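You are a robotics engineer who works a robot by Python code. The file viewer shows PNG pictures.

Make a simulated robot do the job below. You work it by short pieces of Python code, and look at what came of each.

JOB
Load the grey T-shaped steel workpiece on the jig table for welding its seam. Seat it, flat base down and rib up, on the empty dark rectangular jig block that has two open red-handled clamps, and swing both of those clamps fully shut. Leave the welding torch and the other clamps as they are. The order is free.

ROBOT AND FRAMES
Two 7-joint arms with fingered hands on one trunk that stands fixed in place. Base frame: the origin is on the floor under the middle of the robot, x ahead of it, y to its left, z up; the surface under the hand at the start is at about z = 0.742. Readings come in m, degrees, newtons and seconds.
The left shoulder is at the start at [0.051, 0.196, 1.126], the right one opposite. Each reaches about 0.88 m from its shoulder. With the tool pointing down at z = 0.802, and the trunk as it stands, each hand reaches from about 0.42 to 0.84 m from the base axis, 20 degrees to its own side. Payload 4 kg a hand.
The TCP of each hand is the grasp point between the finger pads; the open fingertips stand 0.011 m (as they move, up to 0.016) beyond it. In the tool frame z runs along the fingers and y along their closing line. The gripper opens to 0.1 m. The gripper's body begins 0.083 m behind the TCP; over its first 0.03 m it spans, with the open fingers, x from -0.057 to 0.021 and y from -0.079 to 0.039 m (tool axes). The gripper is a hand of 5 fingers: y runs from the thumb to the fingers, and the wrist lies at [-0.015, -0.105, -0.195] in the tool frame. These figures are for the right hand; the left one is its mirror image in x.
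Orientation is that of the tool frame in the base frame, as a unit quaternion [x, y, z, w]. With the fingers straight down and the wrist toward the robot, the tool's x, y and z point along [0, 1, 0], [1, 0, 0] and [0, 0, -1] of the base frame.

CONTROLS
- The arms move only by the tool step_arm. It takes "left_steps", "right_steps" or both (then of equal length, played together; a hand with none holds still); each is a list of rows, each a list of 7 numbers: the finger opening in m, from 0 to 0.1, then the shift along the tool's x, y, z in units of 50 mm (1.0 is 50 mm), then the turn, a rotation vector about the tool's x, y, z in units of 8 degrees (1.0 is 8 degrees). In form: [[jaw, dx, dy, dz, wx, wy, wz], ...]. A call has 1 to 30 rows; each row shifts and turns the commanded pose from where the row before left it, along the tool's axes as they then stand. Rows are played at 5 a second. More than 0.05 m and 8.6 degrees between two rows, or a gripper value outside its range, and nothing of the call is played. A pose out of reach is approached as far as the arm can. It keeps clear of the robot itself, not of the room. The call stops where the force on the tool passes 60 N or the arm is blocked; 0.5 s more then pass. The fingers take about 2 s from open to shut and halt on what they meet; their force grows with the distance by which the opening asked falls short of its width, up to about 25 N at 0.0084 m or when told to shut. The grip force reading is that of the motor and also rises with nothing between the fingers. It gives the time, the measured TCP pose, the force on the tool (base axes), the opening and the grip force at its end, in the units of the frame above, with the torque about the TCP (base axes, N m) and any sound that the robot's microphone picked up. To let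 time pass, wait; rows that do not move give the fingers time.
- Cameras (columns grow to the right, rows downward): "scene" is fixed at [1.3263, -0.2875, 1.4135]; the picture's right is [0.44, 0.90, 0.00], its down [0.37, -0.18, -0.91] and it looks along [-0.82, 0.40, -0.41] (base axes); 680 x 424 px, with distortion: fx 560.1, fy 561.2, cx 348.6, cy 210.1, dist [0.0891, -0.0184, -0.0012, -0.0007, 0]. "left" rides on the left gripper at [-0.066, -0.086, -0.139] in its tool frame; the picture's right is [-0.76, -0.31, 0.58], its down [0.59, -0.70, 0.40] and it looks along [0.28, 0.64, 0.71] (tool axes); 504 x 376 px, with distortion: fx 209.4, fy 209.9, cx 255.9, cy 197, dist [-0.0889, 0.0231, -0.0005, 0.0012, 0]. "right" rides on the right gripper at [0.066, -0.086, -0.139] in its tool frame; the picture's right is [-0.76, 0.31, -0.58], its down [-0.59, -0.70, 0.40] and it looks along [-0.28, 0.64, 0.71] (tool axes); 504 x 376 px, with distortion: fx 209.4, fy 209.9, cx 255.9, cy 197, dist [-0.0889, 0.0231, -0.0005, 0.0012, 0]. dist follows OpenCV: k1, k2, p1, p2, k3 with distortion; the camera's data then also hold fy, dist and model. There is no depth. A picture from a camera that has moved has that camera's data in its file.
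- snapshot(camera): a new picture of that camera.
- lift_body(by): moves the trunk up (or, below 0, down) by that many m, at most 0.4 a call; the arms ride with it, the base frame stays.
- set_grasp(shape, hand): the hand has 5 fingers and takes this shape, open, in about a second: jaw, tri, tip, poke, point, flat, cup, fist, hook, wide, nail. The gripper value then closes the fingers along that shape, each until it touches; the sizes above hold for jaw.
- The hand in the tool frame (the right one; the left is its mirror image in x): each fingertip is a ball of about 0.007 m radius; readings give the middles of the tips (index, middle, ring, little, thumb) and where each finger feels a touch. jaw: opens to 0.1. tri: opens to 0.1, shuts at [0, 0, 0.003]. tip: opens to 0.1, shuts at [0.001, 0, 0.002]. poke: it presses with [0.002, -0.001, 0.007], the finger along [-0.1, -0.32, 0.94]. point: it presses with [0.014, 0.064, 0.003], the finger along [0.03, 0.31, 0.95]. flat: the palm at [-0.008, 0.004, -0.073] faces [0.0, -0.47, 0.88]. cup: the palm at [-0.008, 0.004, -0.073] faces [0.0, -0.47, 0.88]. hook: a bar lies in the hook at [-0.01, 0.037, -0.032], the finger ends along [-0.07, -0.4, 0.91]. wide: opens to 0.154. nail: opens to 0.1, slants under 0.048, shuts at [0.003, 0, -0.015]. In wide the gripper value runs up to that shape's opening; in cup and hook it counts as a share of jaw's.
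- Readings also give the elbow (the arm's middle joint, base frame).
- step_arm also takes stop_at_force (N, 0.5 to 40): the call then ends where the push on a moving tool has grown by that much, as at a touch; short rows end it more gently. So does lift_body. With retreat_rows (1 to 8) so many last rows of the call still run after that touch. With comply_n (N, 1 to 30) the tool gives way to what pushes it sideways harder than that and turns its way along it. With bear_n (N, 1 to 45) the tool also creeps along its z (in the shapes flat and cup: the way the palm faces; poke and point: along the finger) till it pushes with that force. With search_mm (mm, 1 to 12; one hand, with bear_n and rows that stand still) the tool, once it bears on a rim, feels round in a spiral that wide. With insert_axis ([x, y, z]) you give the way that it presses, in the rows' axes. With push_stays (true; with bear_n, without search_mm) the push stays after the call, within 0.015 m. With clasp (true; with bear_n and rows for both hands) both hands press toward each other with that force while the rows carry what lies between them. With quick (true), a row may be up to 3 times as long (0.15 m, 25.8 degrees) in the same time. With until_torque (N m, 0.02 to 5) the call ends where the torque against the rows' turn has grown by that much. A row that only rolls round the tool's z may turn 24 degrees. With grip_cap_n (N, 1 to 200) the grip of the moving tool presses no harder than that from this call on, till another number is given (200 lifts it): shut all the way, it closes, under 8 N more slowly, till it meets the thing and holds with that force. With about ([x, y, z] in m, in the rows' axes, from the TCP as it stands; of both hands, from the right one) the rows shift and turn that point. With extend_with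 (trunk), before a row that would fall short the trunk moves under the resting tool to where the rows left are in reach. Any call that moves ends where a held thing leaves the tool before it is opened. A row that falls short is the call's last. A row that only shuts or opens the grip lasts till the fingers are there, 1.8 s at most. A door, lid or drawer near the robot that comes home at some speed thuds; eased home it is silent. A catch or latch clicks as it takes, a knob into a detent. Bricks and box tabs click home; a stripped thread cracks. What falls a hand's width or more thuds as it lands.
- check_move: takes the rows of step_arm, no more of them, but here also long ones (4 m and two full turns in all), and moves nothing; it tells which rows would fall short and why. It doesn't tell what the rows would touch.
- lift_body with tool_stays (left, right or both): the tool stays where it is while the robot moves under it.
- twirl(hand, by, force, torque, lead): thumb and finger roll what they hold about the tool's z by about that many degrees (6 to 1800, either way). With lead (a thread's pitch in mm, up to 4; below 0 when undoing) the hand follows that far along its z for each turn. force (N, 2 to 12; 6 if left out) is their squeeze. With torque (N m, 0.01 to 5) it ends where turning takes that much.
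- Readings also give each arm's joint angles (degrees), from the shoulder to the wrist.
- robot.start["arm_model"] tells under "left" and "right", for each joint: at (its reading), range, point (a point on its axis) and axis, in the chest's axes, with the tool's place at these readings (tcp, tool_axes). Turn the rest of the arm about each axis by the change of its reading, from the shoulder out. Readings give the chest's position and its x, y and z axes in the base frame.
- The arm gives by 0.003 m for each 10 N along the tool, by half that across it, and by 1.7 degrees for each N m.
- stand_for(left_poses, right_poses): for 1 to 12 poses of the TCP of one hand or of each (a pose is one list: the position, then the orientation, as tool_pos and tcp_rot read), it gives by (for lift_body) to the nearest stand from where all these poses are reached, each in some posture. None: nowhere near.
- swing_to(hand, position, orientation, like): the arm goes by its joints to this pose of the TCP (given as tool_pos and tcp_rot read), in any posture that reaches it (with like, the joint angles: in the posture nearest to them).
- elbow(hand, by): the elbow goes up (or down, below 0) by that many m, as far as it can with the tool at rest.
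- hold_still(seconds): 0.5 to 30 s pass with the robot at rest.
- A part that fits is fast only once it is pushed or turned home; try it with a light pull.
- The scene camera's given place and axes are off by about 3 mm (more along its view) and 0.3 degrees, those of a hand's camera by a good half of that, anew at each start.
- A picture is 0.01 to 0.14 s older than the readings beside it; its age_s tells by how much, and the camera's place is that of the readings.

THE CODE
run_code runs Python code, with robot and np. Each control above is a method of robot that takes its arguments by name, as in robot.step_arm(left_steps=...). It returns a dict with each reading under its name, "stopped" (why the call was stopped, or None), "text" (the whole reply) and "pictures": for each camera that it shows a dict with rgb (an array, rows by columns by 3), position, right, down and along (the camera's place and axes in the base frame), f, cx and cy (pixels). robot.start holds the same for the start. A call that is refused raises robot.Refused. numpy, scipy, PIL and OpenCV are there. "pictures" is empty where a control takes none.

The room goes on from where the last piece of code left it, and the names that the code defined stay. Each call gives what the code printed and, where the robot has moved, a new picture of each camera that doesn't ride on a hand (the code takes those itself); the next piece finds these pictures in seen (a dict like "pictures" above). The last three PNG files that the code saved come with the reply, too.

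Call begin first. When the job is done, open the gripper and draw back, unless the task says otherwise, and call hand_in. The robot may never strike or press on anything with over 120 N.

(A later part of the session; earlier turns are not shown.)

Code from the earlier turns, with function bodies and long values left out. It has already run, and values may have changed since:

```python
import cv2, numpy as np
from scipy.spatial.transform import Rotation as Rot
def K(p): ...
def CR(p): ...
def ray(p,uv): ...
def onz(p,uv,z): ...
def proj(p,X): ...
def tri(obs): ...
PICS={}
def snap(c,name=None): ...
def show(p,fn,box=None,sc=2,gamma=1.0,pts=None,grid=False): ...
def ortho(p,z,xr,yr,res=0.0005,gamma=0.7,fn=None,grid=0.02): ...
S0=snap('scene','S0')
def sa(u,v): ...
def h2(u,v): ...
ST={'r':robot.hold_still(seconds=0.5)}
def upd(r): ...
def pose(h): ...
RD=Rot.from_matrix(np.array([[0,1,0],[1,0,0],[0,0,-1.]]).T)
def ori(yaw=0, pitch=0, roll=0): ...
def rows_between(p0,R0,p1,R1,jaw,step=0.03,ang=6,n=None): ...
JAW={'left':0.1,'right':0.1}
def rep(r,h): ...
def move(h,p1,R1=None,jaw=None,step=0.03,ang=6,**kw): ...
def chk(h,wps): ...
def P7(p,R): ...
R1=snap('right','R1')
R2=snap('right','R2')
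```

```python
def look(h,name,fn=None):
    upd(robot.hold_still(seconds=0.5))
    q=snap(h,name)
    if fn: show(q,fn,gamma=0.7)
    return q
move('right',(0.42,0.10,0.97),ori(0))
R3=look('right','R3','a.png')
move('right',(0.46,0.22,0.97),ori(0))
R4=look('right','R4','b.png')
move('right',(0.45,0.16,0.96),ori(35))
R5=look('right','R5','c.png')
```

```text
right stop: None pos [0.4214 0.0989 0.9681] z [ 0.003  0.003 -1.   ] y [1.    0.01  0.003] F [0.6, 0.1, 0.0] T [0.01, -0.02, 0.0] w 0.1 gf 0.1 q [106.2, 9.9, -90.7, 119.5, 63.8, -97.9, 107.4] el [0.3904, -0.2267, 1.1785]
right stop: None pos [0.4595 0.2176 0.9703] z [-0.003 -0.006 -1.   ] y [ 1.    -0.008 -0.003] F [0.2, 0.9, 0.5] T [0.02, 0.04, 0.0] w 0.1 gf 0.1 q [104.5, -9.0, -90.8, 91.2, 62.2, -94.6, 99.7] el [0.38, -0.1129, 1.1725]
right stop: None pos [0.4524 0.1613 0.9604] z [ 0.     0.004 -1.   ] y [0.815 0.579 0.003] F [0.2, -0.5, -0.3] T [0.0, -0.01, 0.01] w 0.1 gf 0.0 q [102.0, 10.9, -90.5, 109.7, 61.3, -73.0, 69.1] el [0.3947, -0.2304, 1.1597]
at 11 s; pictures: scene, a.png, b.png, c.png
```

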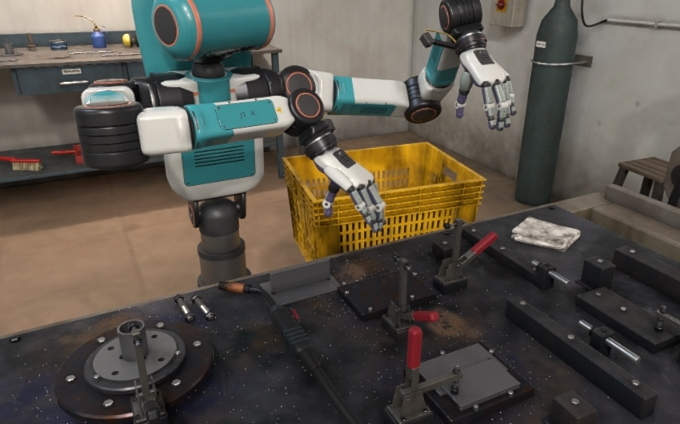

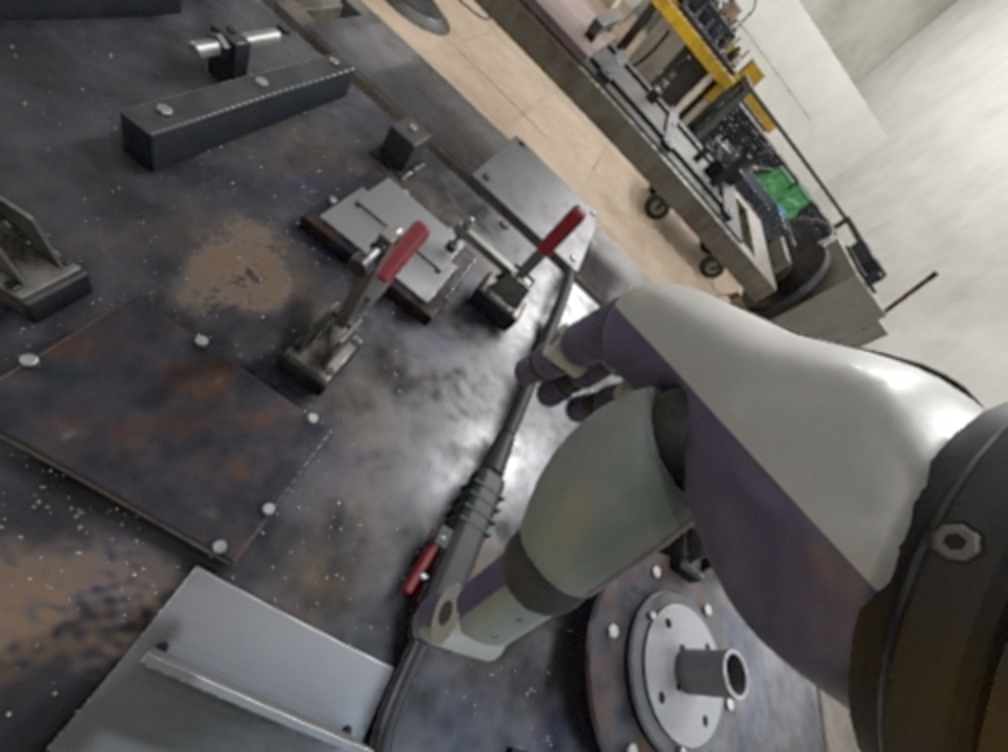

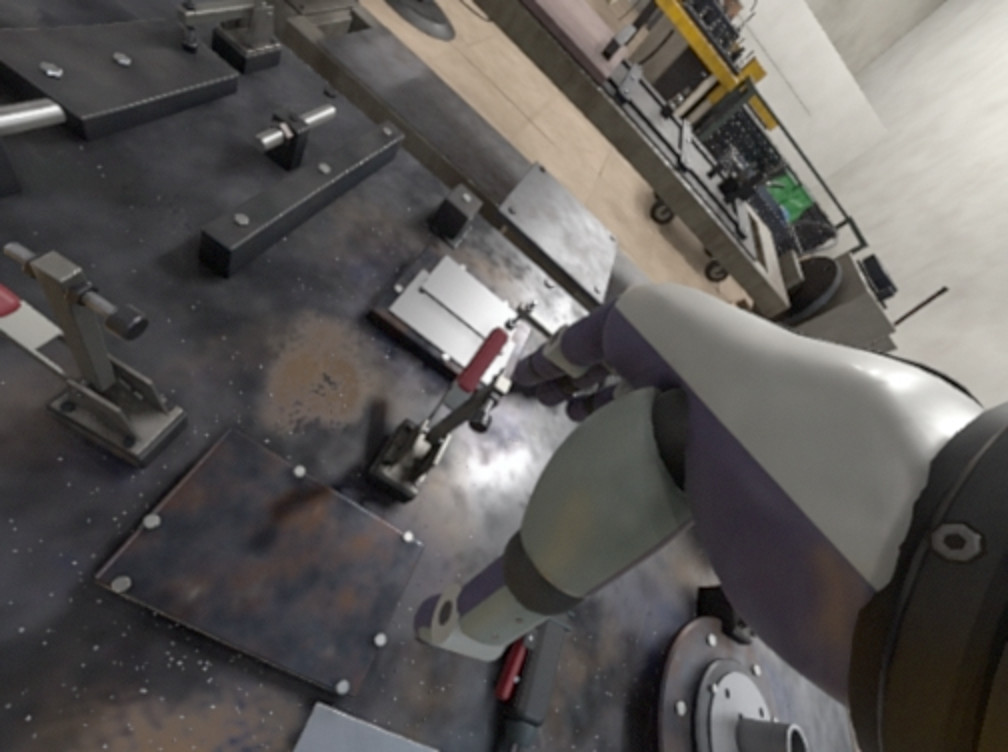

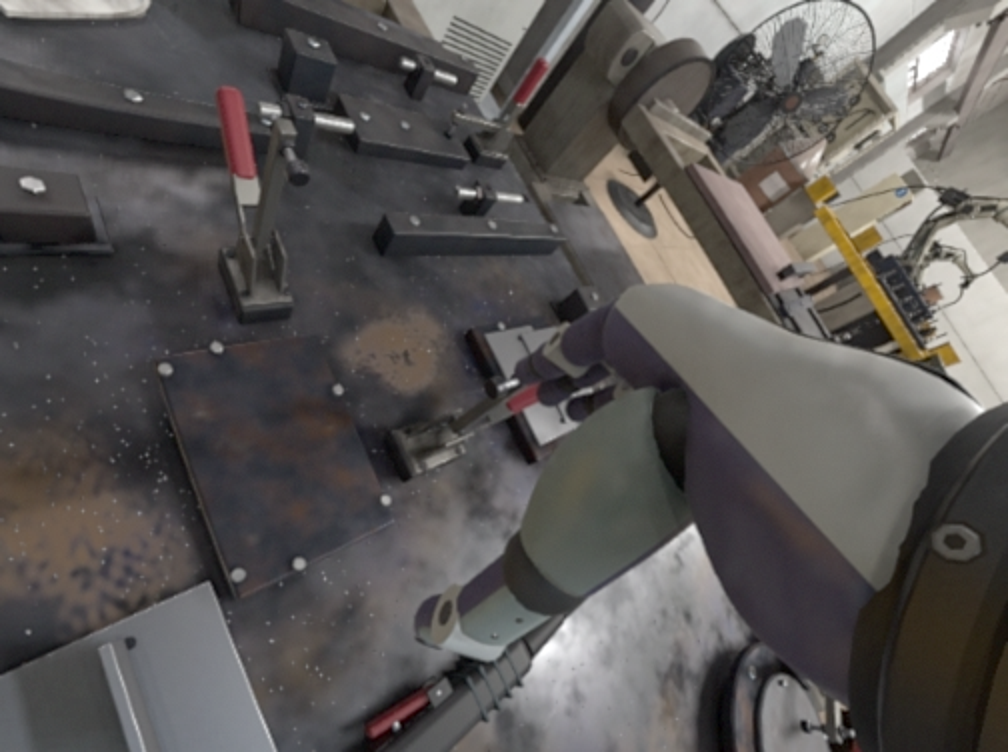

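```python
def cen(p,uv,r=4):
    g=p['rgb'].astype(float).mean(2); u,v=uv
    for _ in range(3):
        u0,v0=int(round(u)),int(round(v))
        w=g[v0-r:v0+r+1,u0-r:u0+r+1]; t=(w.max()+np.percentile(w,25))/2
        m=np.clip((w-t)/(w.max()-t)*2+.5,0,1)
        yy,xx=np.mgrid[-r:r+1,-r:r+1]; u=u0+(m*xx).sum()/m.sum(); v=v0+(m*yy).sum()/m.sum()
    return np.array([u,v])
pins={'farR':dict(R0=(216,540),R1=(237,314),R2=(297,263),R3=(313,418),R4=(408,537),R5=(386,500)),
'farL':dict(R0=(112,482),R1=(125,233),R2=(213,173),R3=(201,341),R4=(299,471),R5=(337,390)),
'endR':dict(R0=(170,631),R1=(183,390),R2=(227,316),R3=(268,509),R4=(380,640),R5=(299,564)),
'nearR':dict(R0=(122,672),R1=(127,418),R2=(169,328),R3=(219,547),R4=(342,687),R5=(238,575)),
'endL':dict(R2=(51,132),R3=(28,360),R4=(152,521),R5=(216,347)),
'nearL':dict(R4=(121,584),R5=(165,369))}
PIN={}
for n,d in pins.items():
    X,e=tri([(PICS[k],cen(PICS[k],h2(*uv))) for k,uv in d.items()]); PIN[n]=X; print(n,X,np.array(e).ravel())
def T(n,**d):
    X,e=tri([(PICS[k],h2(*uv)) for k,uv in d.items()]); print(n,X,np.array(e).ravel()); return X
T('W farL',R0=(101,688),R1=(106,442),R2=(143,350),R3=(197,567),R4=(317,703),R5=(210,583))
T('rib top L',R1=(23,498),R2=(52,367),R3=(146,659),R5=(105,646))
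T('rib top R',R1=(263,618),R2=(243,553))
T('block cornerNR',R1=(143,436),R2=(181,350),R3=(231,558),R5=(240,592))
T('block cornerFR',R1=(258,331),R2=(311,282),R3=(330,432),R5=(394,521))
T('h1 tip',R0=(314,358),R1=(354,140),R2=(438,128),R3=(421,228),R4=(500,334))
T('h2 tip',L0=(622,541),R5=(229,92))
T('pad2',R4=(130,324),R5=(298,175))
T('pad1',R2=(357,90),R3=(357,264),R4=(479,423),R5=(492,388))
ortho(R4,PIN['farL'][2],(0.34,0.64),(0.12,0.52),res=0.0004,fn='a.png',grid=0.02)
ortho(R5,PIN['farL'][2],(0.34,0.64),(0.12,0.52),res=0.0004,fn='b.png',grid=0.02)
show(S0,'c.png',box=(370,205,510,345),sc=7,gamma=0.6,grid=10)
```

```text
farR [0.4826 0.1824 0.7717] [ 0.4 -0.3 -0.5  0.4 -0.9 -0.   0.4  0.1  0.1  0.4  0.9 -0.6]
farL [0.4825 0.2824 0.772 ] [ 0.3 -0.3 -0.9  0.3 -0.9 -0.1  0.5  0.3  0.2  0.3  1.  -0.5]
endR [0.4069 0.1666 0.7721] [ 0.5 -0.4 -0.7  0.5 -1.   0.   0.6  0.1  0.1  0.5  1.  -0.8]
nearR [0.3714 0.1773 0.7722] [ 0.5 -0.4 -0.8  0.6 -1.1 -0.   0.8  0.1  0.1  0.4  1.1 -1. ]
endL [0.4072 0.338  0.7707] [-2.3 -0.3  1.   0.3  0.   0.2  1.3 -0.4]
nearL [0.3708 0.3281 0.7683] [-0.7  0.5  0.6  0. ]
W farL [0.3562 0.1815 0.7503] [ 1.  -0.6 -0.6  0.6 -0.8  0.1  0.4 -0.   0.4  0.6  0.4 -1.4]
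rib top L [0.3066 0.1706 0.8007] [-0.2  0.6 -1.5 -0.2  0.5 -0.3  1.3 -0.3]
rib top R [0.308  0.0337 0.7931] [-0.5  0.3  0.6 -0.2]
block cornerNR [0.3702 0.1662 0.7589] [-0.5  0.  -1.9  0.3  1.3  0.1  1.4 -0.7]
block cornerFR [0.4837 0.164  0.7657] [-0.8  0.1 -0.6  0.3  1.   0.   0.6 -0.4]
h1 tip [0.6557 0.2127 0.8513] [ 0.4 -0.2 -0.5 -0.1 -0.9  0.1  0.5  0.1  0.5 -0.1]
h2 tip [0.4547 0.5092 0.8545] [0.4 0.9 1.3 0.1]
pad2 [0.4558 0.3804 0.8994] [-1.2  0.6  0.9  0.1]
pad1 [0.5239 0.213  0.9008] [-1.1 -0.1  1.1  0.9 -0.8  0.4  1.3 -0.9]
at 11 s; pictures: a.png, b.png, c.png
```

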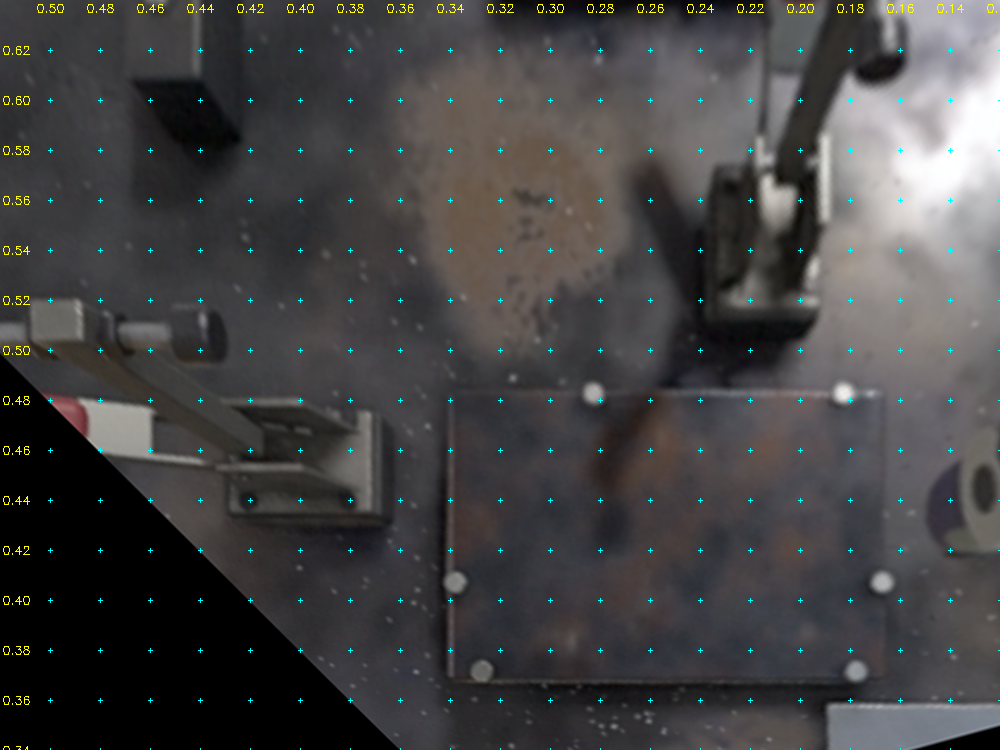

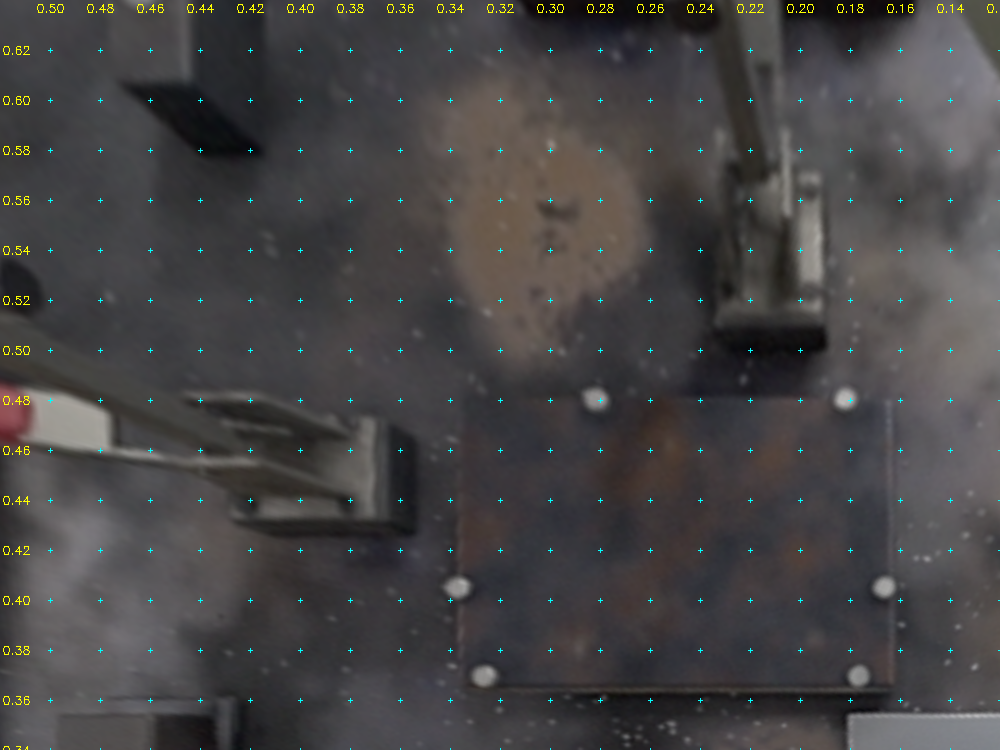

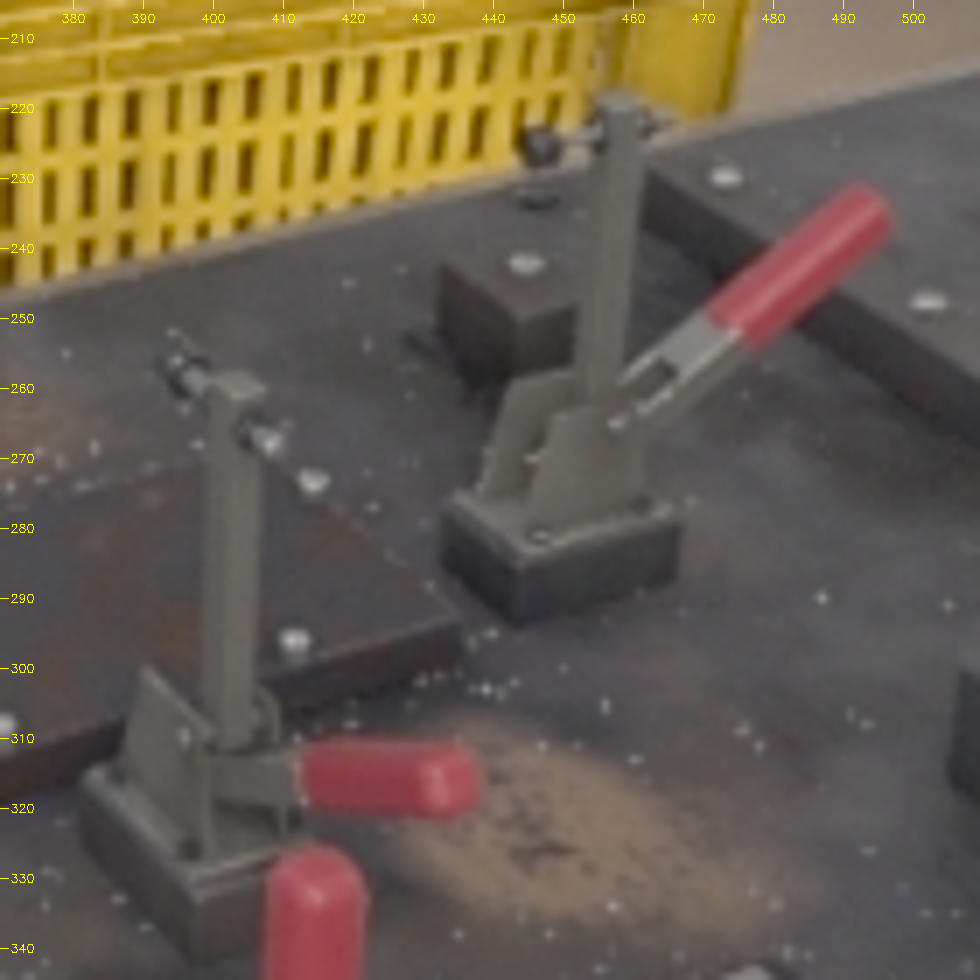

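```python
chk('right',[((0.38,0.104,0.93),ori()),((0.307,0.104,0.86),ori()),((0.307,0.104,0.775),ori()),((0.307,0.104,0.83),ori()),((0.427,0.254,0.83),ori()),((0.427,0.254,0.795),ori())])
for dz in (0.0,):
    print(robot.stand_for(right_poses=[P7((0.307,0.104,0.775),ori()),P7((0.307,0.104,0.86),ori()),P7((0.427,0.254,0.84),ori()),P7((0.427,0.254,0.79),ori())])['text'])
print(ST['r']['chest position'])
```

```text
11 every row is in reach
right fingertips at the last pose, as now bent (base frame): [[0.482, 0.259, 0.796], [0.484, 0.242, 0.792], [0.484, 0.225, 0.796], [0.48, 0.21, 0.817], [0.369, 0.254, 0.793]]
by: 0.0
[0.0313, 0.001, 1.126]
at 11 s; pictures: scene
```

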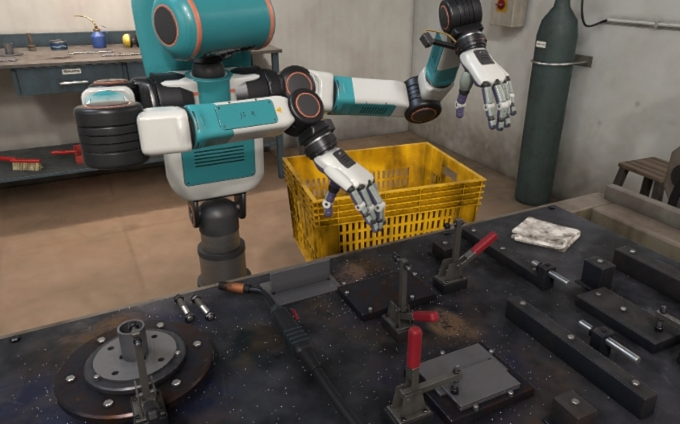

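```python
move('right',(0.38,0.106,0.93),ori(),jaw=0.05)
move('right',(0.307,0.106,0.84),ori(),step=0.02)
move('right',(0.307,0.106,0.835),ori())
R6=look('right','R6','a.png')
print(ST['r']['right_fingertips'])
ortho(R6,0.748,(0.22,0.52),(-0.04,0.36),res=0.0004,fn='b.png',grid=0.02)
```

```text
right stop: None pos [0.3799 0.1051 0.9308] z [ 0.003 -0.003 -1.   ] y [ 1.    -0.008  0.003] F [0.7, 0.0, -0.4] T [-0.03, 0.0, -0.01] w 0.0525 gf 2.3 q [102.1, 5.9, -94.4, 124.2, 60.1, -101.3, 117.0] el [0.3955, -0.1993, 1.16]
right stop: None pos [0.3049 0.1065 0.8393] z [-0.006  0.    -1.   ] y [ 1.     0.    -0.006] F [0.1, -0.4, 0.2] T [0.01, 0.03, 0.0] w 0.0524 gf 0.0 q [91.5, -1.6, -105.8, 129.5, 49.3, -105.8, 131.2] el [0.3915, -0.158, 1.0943]
right stop: None pos [0.3077 0.1063 0.8355] z [ 0.006  0.003 -1.   ] y [1.    0.001 0.006] F [0.0, -0.7, -0.1] T [0.0, -0.02, 0.0] w 0.0524 gf 0.0 q [91.3, -1.4, -106.6, 129.5, 48.2, -105.5, 131.3] el [0.3914, -0.1585, 1.0896]
[[0.0061, 0.0314, 0.0047], [-0.0112, 0.0323, 0.004], [-0.0272, 0.033, 0.0002], [-0.0436, 0.0342, -0.0128], [0.0007, -0.0332, 0.0022]]
at 15 s; pictures: scene, a.png, b.png
```

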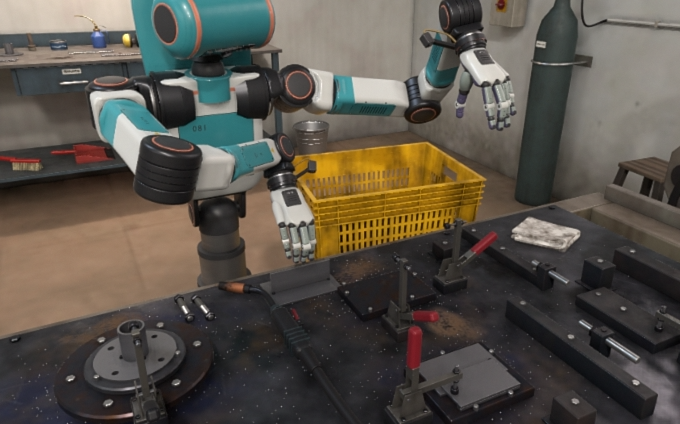

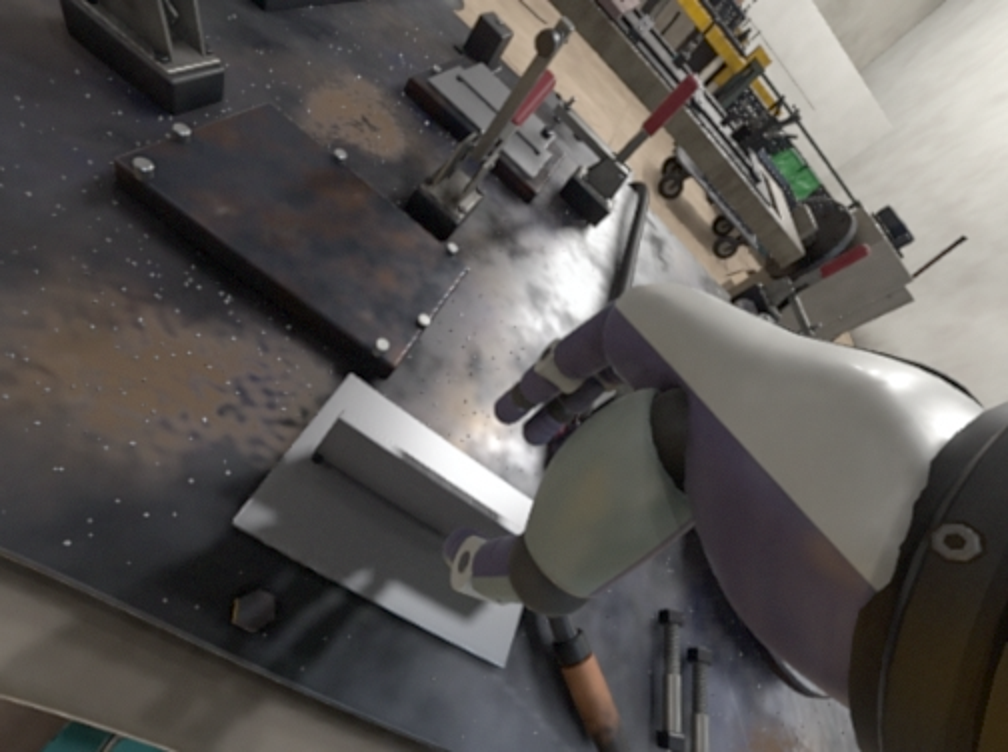

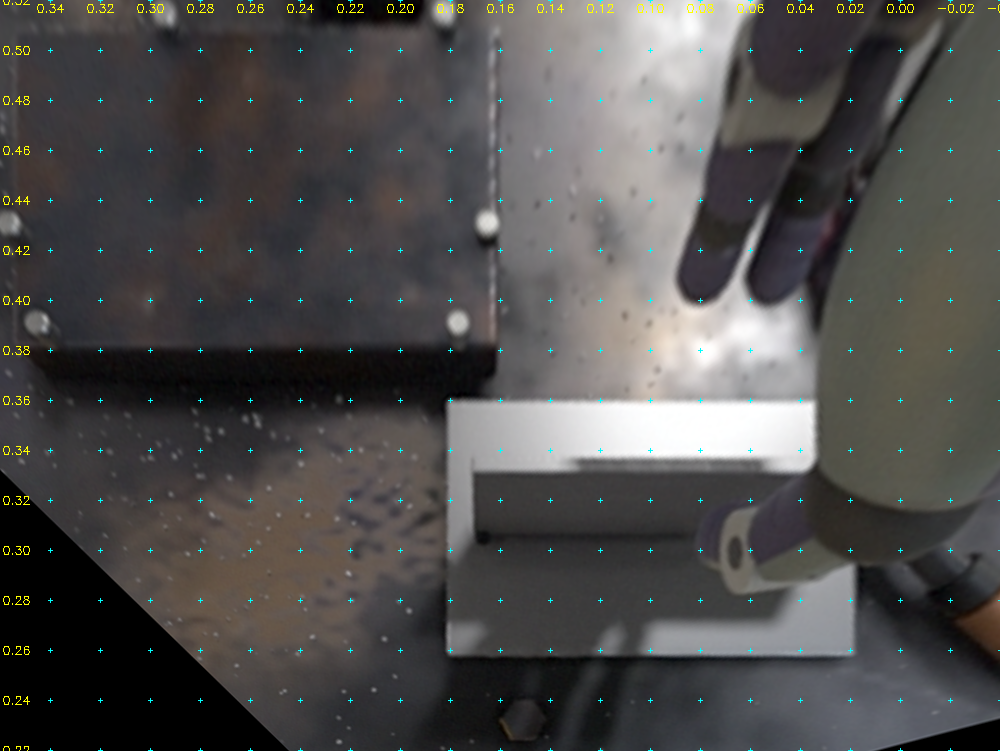

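```python
def rel(h,d=(0,0,0),rv=(0,0,0),jaw=None,step=0.02,ang=5,pad=0,n=None,**kw):
    # d, rv(deg) in base axes
    p0,R0=pose(h)
    if jaw is not None: JAW[h]=jaw
    R1=Rot.from_rotvec(np.radians(rv))*R0
    rows=rows_between(p0,R0,p0+np.array(d,float),R1,JAW[h],step,ang,n)+[[float(JAW[h]),0,0,0,0,0,0]]*pad
    r=upd(robot.step_arm(**{h+'_steps':rows},**kw)); rep(r,h)
    ex=[l for l in r['text'].split('\n') if ('sound' in l or 'touch' in l or 'mean' in l and h in l or 'short' in l or 'heard' in l)]
    if ex: print('   ',ex)
    return r
rel('right',(-0.0005,-0.003,-0.058),rv=(0,0.2,0),step=0.01,stop_at_force=6,pad=2)
R7=snap('right','R7'); show(R7,'a.png',gamma=0.7)
```

```text
right stop: None pos [0.3071 0.1036 0.7754] z [ 0.003  0.003 -1.   ] y [1.    0.001 0.003] F [0.8, 0.4, -1.1] T [0.0, -0.01, -0.02] w 0.0524 gf 0.1 q [85.9, -1.6, -114.4, 125.6, 39.9, -102.1, 132.2] el [0.3854, -0.1593, 1.0551]
    ['right_mean force: [-0.47, 0.08, -0.24]']
at 18 s; pictures: scene, a.png
```

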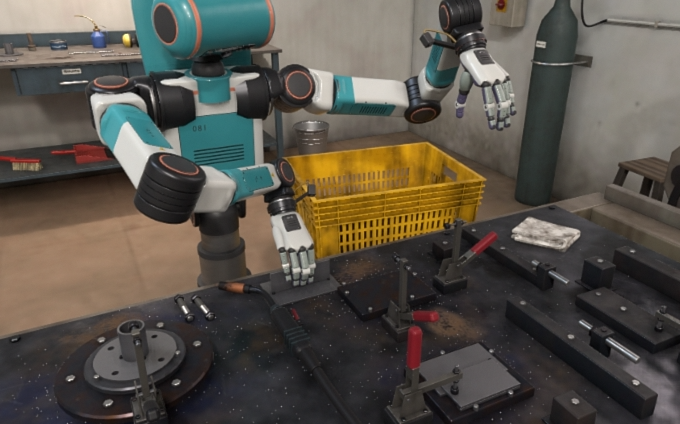

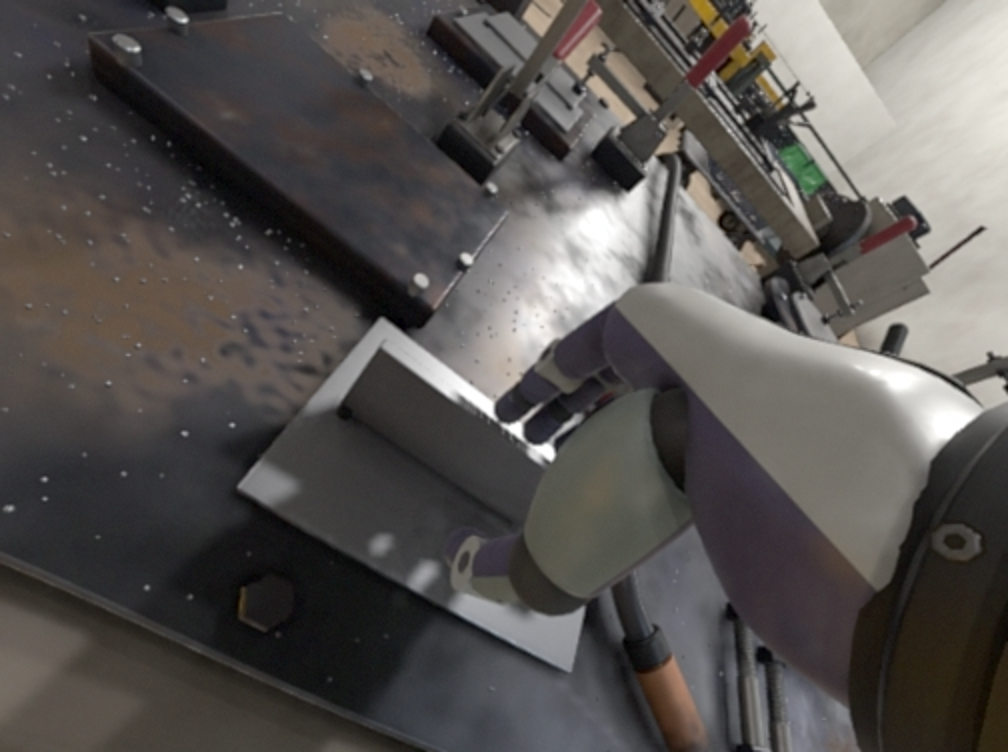

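```python
rows=[[w,0,0,0,0,0,0] for w in (0.035,0.02,0.012,0.0,0.0,0.0,0.0)]
JAW['right']=0.0
r=upd(robot.step_arm(right_steps=rows)); rep(r,'right')
print('\n'.join(l for l in r['text'].split('\n') if not l.startswith('left')))
R8=snap('right','R8'); show(R8,'a.png',gamma=0.7)
```

```text
right stop: None pos [0.3082 0.1018 0.7771] z [ 0.006  0.003 -1.   ] y [1.    0.003 0.006] F [1.8, -2.0, 0.5] T [0.02, 0.01, 0.07] w 0.0042 gf 24.8 q [86.0, -1.5, -114.5, 125.7, 39.7, -102.0, 132.1] el [0.3873, -0.1571, 1.056]
time_s: 21.7
right_tool_pos: [0.3082, 0.1018, 0.7771]
right_tcp_rot: [0.706, 0.708, 0.003, 0.001]
right_wrist_force: [1.8, -2.0, 0.5]
right_mean force: [0.57, -0.24, 0.03]
right_wrist_torque: [0.02, 0.01, 0.07]
right_grip_width: 0.0042
right_grasp_force: 24.8
right_shape: jaw
right_fingertips: [[0.0076, 0.0069, 0.0022], [-0.0103, 0.0093, 0.0021], [-0.0265, 0.0077, 0.0013], [-0.043, 0.0081, -0.0121], [0.0002, -0.0058, 0.0]]
right_touch: [[0.0066, 0.0028, 0.0024], [-0.0104, 0.0032, 0.0026], [-0.0261, 0.0025, 0.0013], [-0.0421, 0.0041, -0.0122], [0.0011, -0.002, 0.0003]]
right_joint angles: [86.0, -1.5, -114.5, 125.7, 39.7, -102.0, 132.1]
right_elbow: [0.3873, -0.1571, 1.056]
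right joints allow a turn about the tool's z of: [50.0, -360.0]
trunk travel left (down, up): [-0.324, 0.423]
chest position: [0.0299, 0.0003, 1.1285]
chest axes: [[0.9947, -0.0001, -0.1031], [0.0001, 1.0, 0.0], [0.1031, 0.0, 0.9947]]
at 22 s; pictures: scene, a.png
```

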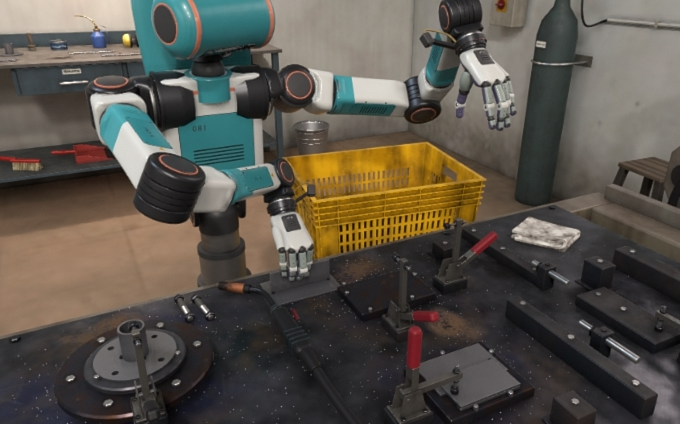

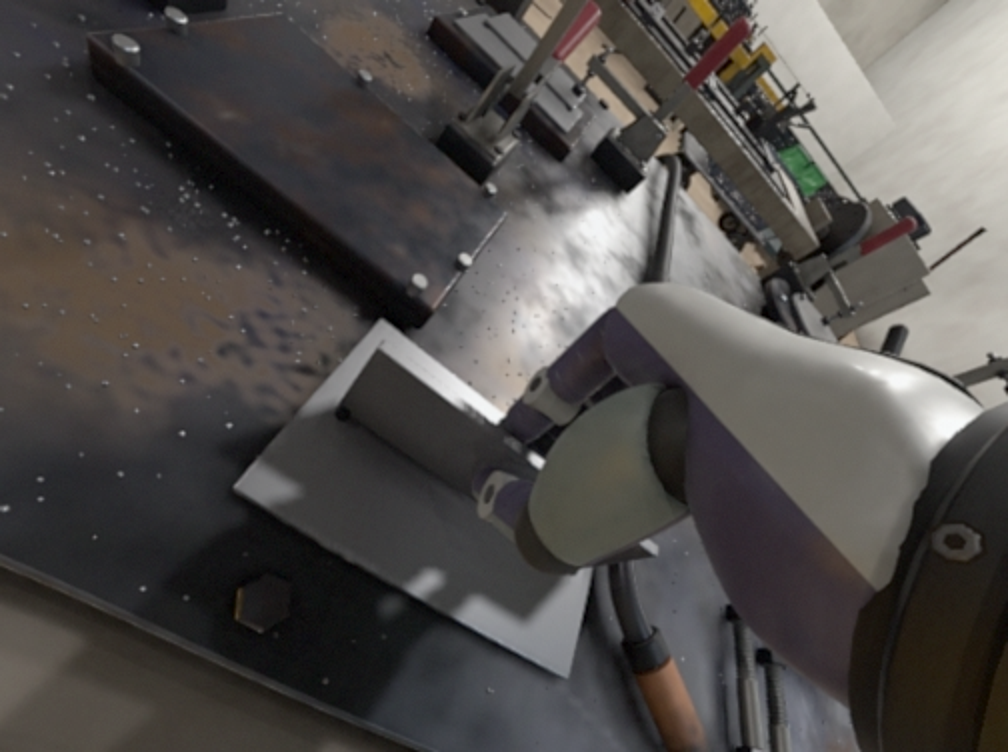

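```python
r=rel('right',(0,0.003,0.015),step=0.004,pad=3)
R9=snap('right','R9'); show(R9,'a.png',gamma=0.7)
print(r.get('right_touch'))
```

```text
right stop: None pos [0.3084 0.1061 0.7918] z [-0.001  0.001 -1.   ] y [ 1.     0.003 -0.001] F [-0.8, 0.2, -7.9] T [0.01, -0.02, 0.0] w 0.0034 gf 24.8 q [86.4, -1.4, -111.5, 126.5, 41.6, -103.9, 130.8] el [0.3831, -0.1593, 1.058]
    ['right_mean force: [-0.22, -0.22, -9.05]', 'right_touch: [[0.0064, 0.0052, 0.0019], [-0.0105, 0.0015, 0.0017], [-0.027, -0.0005, -0.0001], -, [0.0005, -0.0011, 0.0013]]']
[[0.0064, 0.0052, 0.0019], [-0.0105, 0.0015, 0.0017], [-0.027, -0.0005, -0.0001], None, [0.0005, -0.0011, 0.0013]]
at 23 s; pictures: scene, a.png
```

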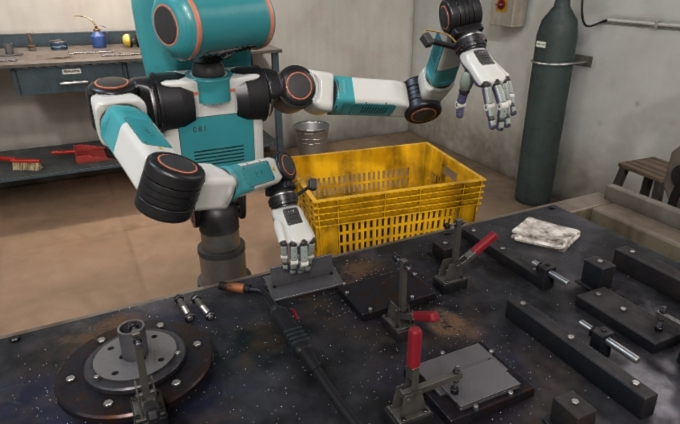

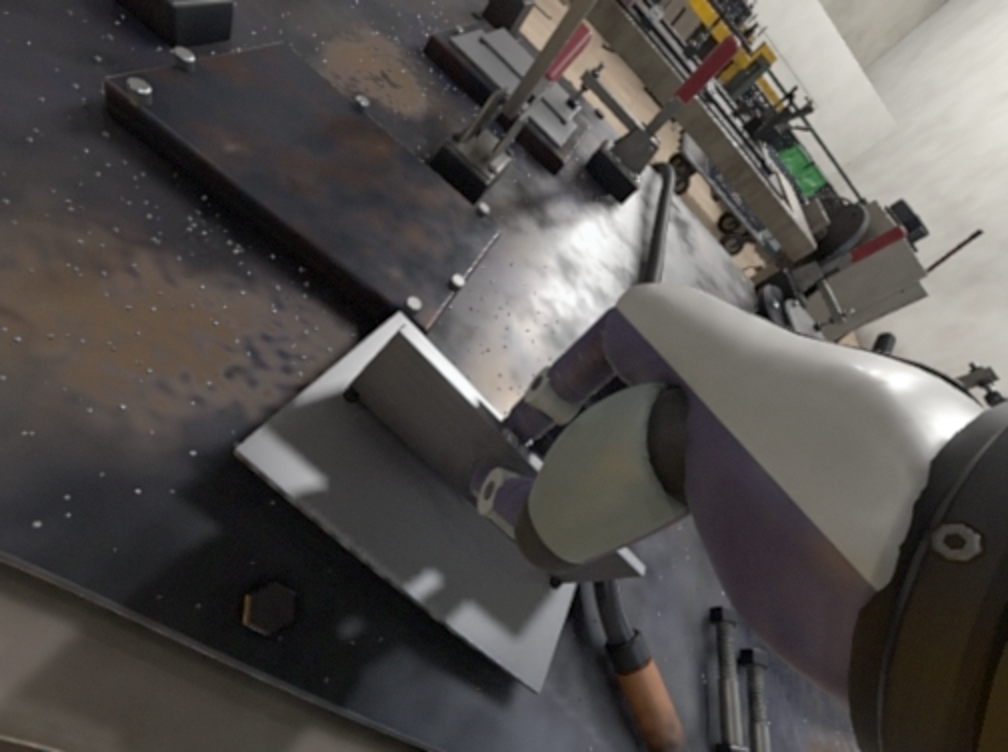

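```python
r=rel('right',(-0.004,0.0,0.008),step=0.004)
r=rel('right',(0,0.005,0.025),step=0.005,pad=5)
R10=snap('right','R10'); show(R10,'a.png',box=(100,130,340,370),sc=4,gamma=0.7,grid=10)
show(R7,'b.png',box=(100,130,340,370),sc=4,gamma=0.7,grid=10)
```

```text
right stop: None pos [0.3026 0.1058 0.7992] z [-0.     0.003 -1.   ] y [1.    0.003 0.   ] F [0.3, 0.5, -8.7] T [0.01, 0.0, 0.01] w 0.0033 gf 25.5 q [86.6, -1.8, -110.4, 127.6, 42.5, -105.2, 131.3] el [0.3867, -0.1566, 1.0589]
    ['right_touch: [[0.006, 0.005, 0.0021], [-0.0103, 0.002, 0.0022], [-0.027, 0.0004, 0.0002], -, [0.0006, -0.0003, 0.0016]]']
right stop: None pos [0.3041 0.1111 0.8248] z [-0.001  0.001 -1.   ] y [ 1.     0.003 -0.001] F [-0.1, 0.3, -8.0] T [0.04, -0.02, -0.01] w 0.0029 gf 24.4 q [86.6, -1.4, -105.8, 128.5, 44.6, -108.3, 128.9] el [0.3863, -0.1572, 1.0641]
    ['right_mean force: [-0.06, -0.03, -8.56]', 'right_touch: [[0.006, 0.0047, 0.0016], [-0.0097, 0.0022, 0.0013], [-0.0271, 0.0002, -0.0001], -, [0.0, -0.0006, 0.001]]']
at 26 s; pictures: scene, a.png, b.png
```

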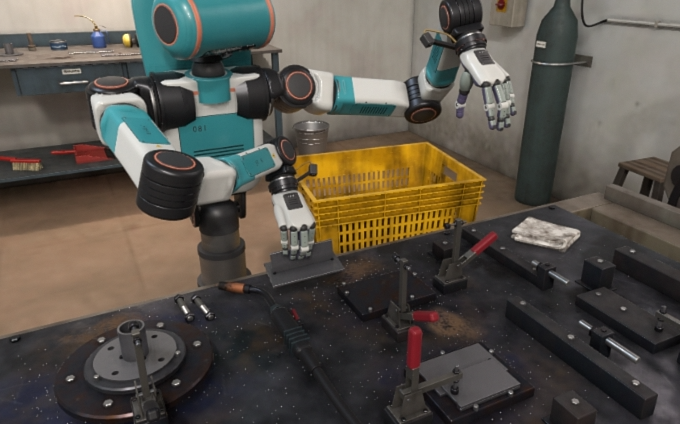

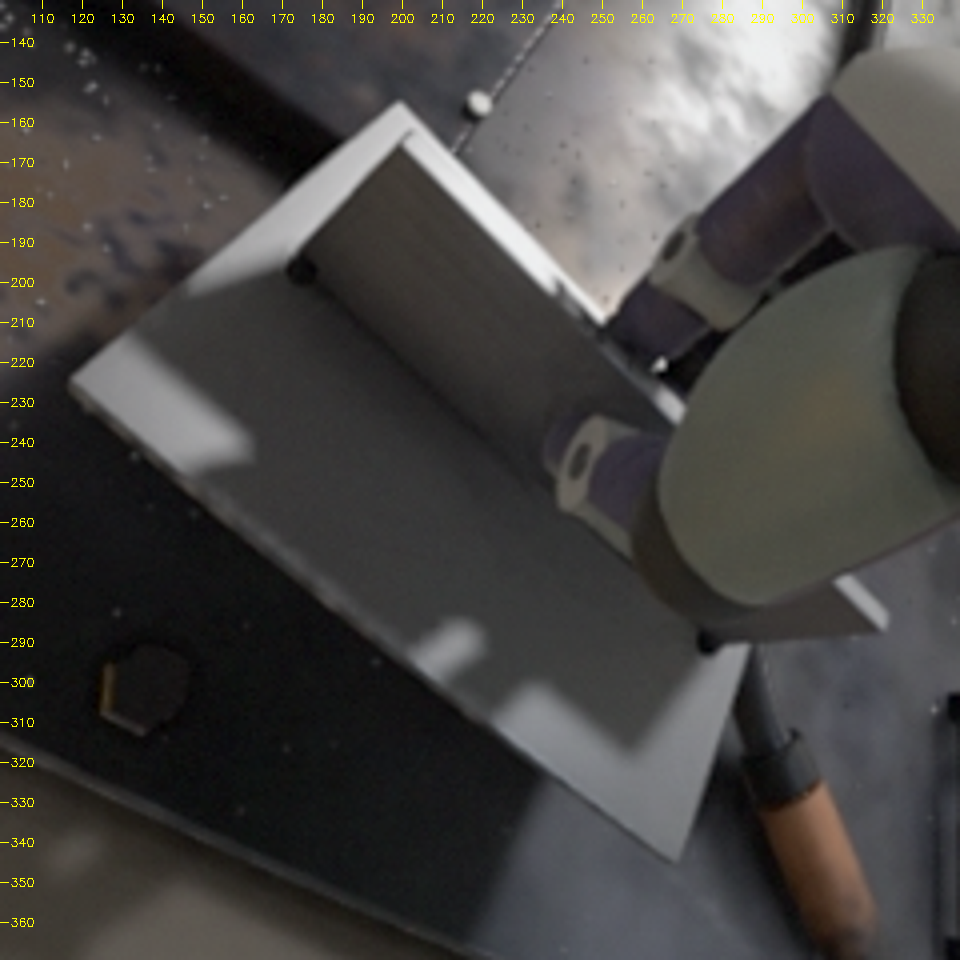

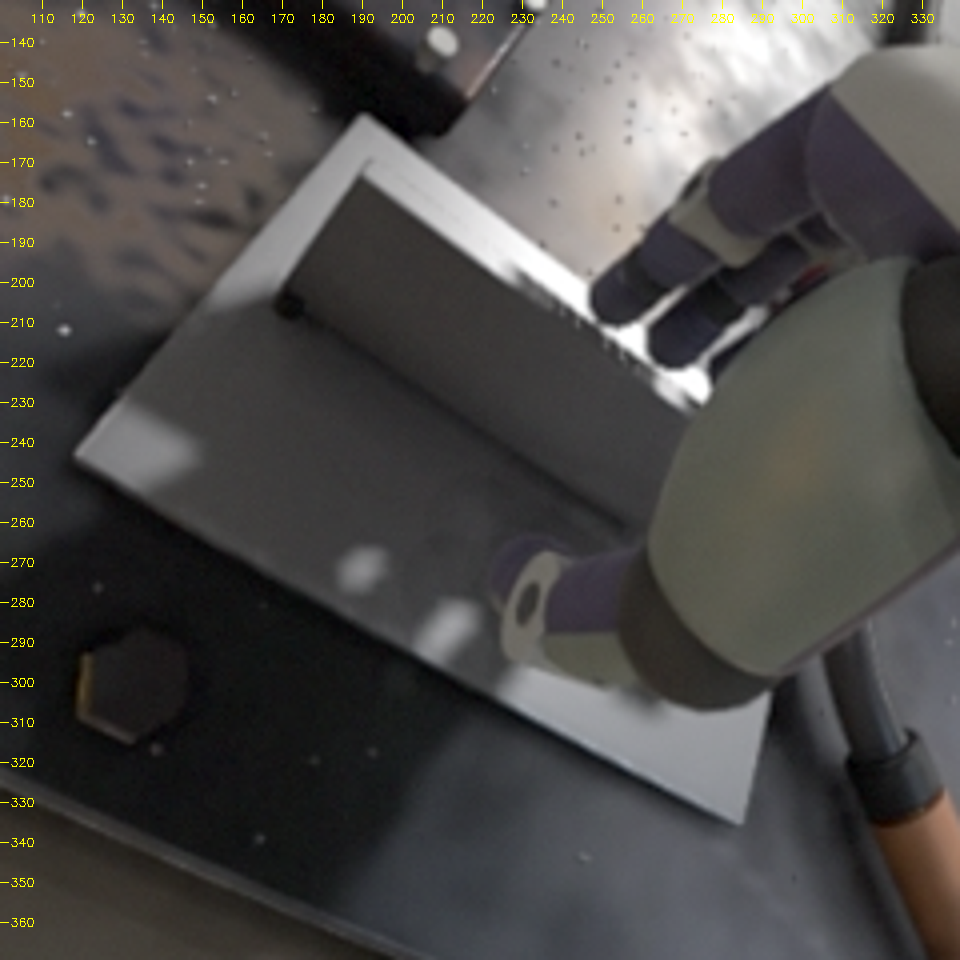

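```python
from scipy.optimize import least_squares
def c4(u,v,box=(100,130),sc=4): return np.array([box[0]+(u+.5)/sc-.5,box[1]+(v+.5)/sc-.5])
def model(h=0.05):
    return dict(fL=(0.05,0.08,0),nL=(-0.05,0.08,0),nR=(-0.05,-0.08,0),fR=(0.05,-0.08,0),rL=(-0.0025,0.07,h),rR=(-0.0025,-0.07,h),tL=(-0.003,0.066,0.001),tR=(-0.003,-0.066,0.001))
def fit(p,obs,x0,h=None):
    def f(x):
        M=model(x[6] if h is None else h);R=Rot.from_rotvec(x[3:6])
        return np.concatenate([proj(p,R.apply(M[k])+x[:3])[0]-uv for k,uv in obs.items()])
    s=least_squares(f,np.r_[x0,0,0,0,0.05],x_scale=[.001]*3+[.01]*3+[.001])
    print('c',s.x[:3],'rot',np.degrees(s.x[3:6]).round(2),'h',s.x[6].round(4),'res',s.fun.round(1)); return s.x
x7=fit(R7,dict(fL=c4(363,112),nL=c4(74,455),nR=c4(742,826),rL=c4(364,175),tL=c4(290,305)),(0.307,0.1,0.75))
x10=fit(R10,dict(fL=c4(400,99),nL=c4(69,378),nR=c4(677,863),rL=c4(402,145),rR=c4(884,631),tL=c4(301,270),tR=c4(709,641)),(0.307,0.1,0.79))
print(pose('right')[0])
```

```text
c [0.3075 0.1027 0.75  ] rot [0.9  0.88 0.17] h 0.0496 res [-0.3  0.2 -0.   0.4 -0.2  0.1 -0.1 -0.1  0.6 -0.6]
c [0.3031 0.1119 0.7961] rot [ 5.07  1.56 -6.99] h 0.0499 res [-0.5  0.1  0.2  0.7  0.   0.3 -0.3 -0.6 -0.2  0.4  1.1 -0.5 -0.4 -0.3]
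[0.3041 0.1111 0.8248]
at 26 s; pictures: none, as the robot has not moved
```

```python
Rerr=Rot.from_rotvec(x10[3:6])*Rot.from_rotvec(np.radians([0.5,0.5,0.0])).inv()
rv=np.degrees(Rerr.inv().as_rotvec()); print(rv)
r=rel('right',(0.01,0.01,0.005),rv=rv,ang=2,pad=3)
R11=snap('right','R11'); show(R11,'a.png',box=(100,130,340,370),sc=4,gamma=0.7,grid=10)
S1=snap('scene','S1'); show(S1,'b.png',box=(250,220,450,340),sc=6,gamma=0.6,grid=10)
show(S0,'c.png',box=(250,220,450,340),sc=6,gamma=0.6,grid=10)
```

```text
[-4.5393 -1.092   7.0017]
right stop: None pos [0.313  0.1201 0.8308] z [ 0.019 -0.072 -0.997] y [0.992 0.127 0.009] F [0.9, 0.1, -8.8] T [0.05, 0.04, -0.03] w 0.0028 gf 24.9 q [84.1, -1.6, -102.4, 126.0, 42.2, -109.6, 115.8] el [0.3858, -0.1556, 1.0504]
    ['right_mean force: [-0.05, 0.07, -8.92]', 'right_touch: [[0.0064, 0.0043, 0.0019], [-0.01, 0.0015, 0.002], [-0.0266, 0.0008, 0.0005], -, [-0.0004, -0.0008, 0.0003]]']
at 28 s; pictures: scene, a.png, b.png, c.png
```

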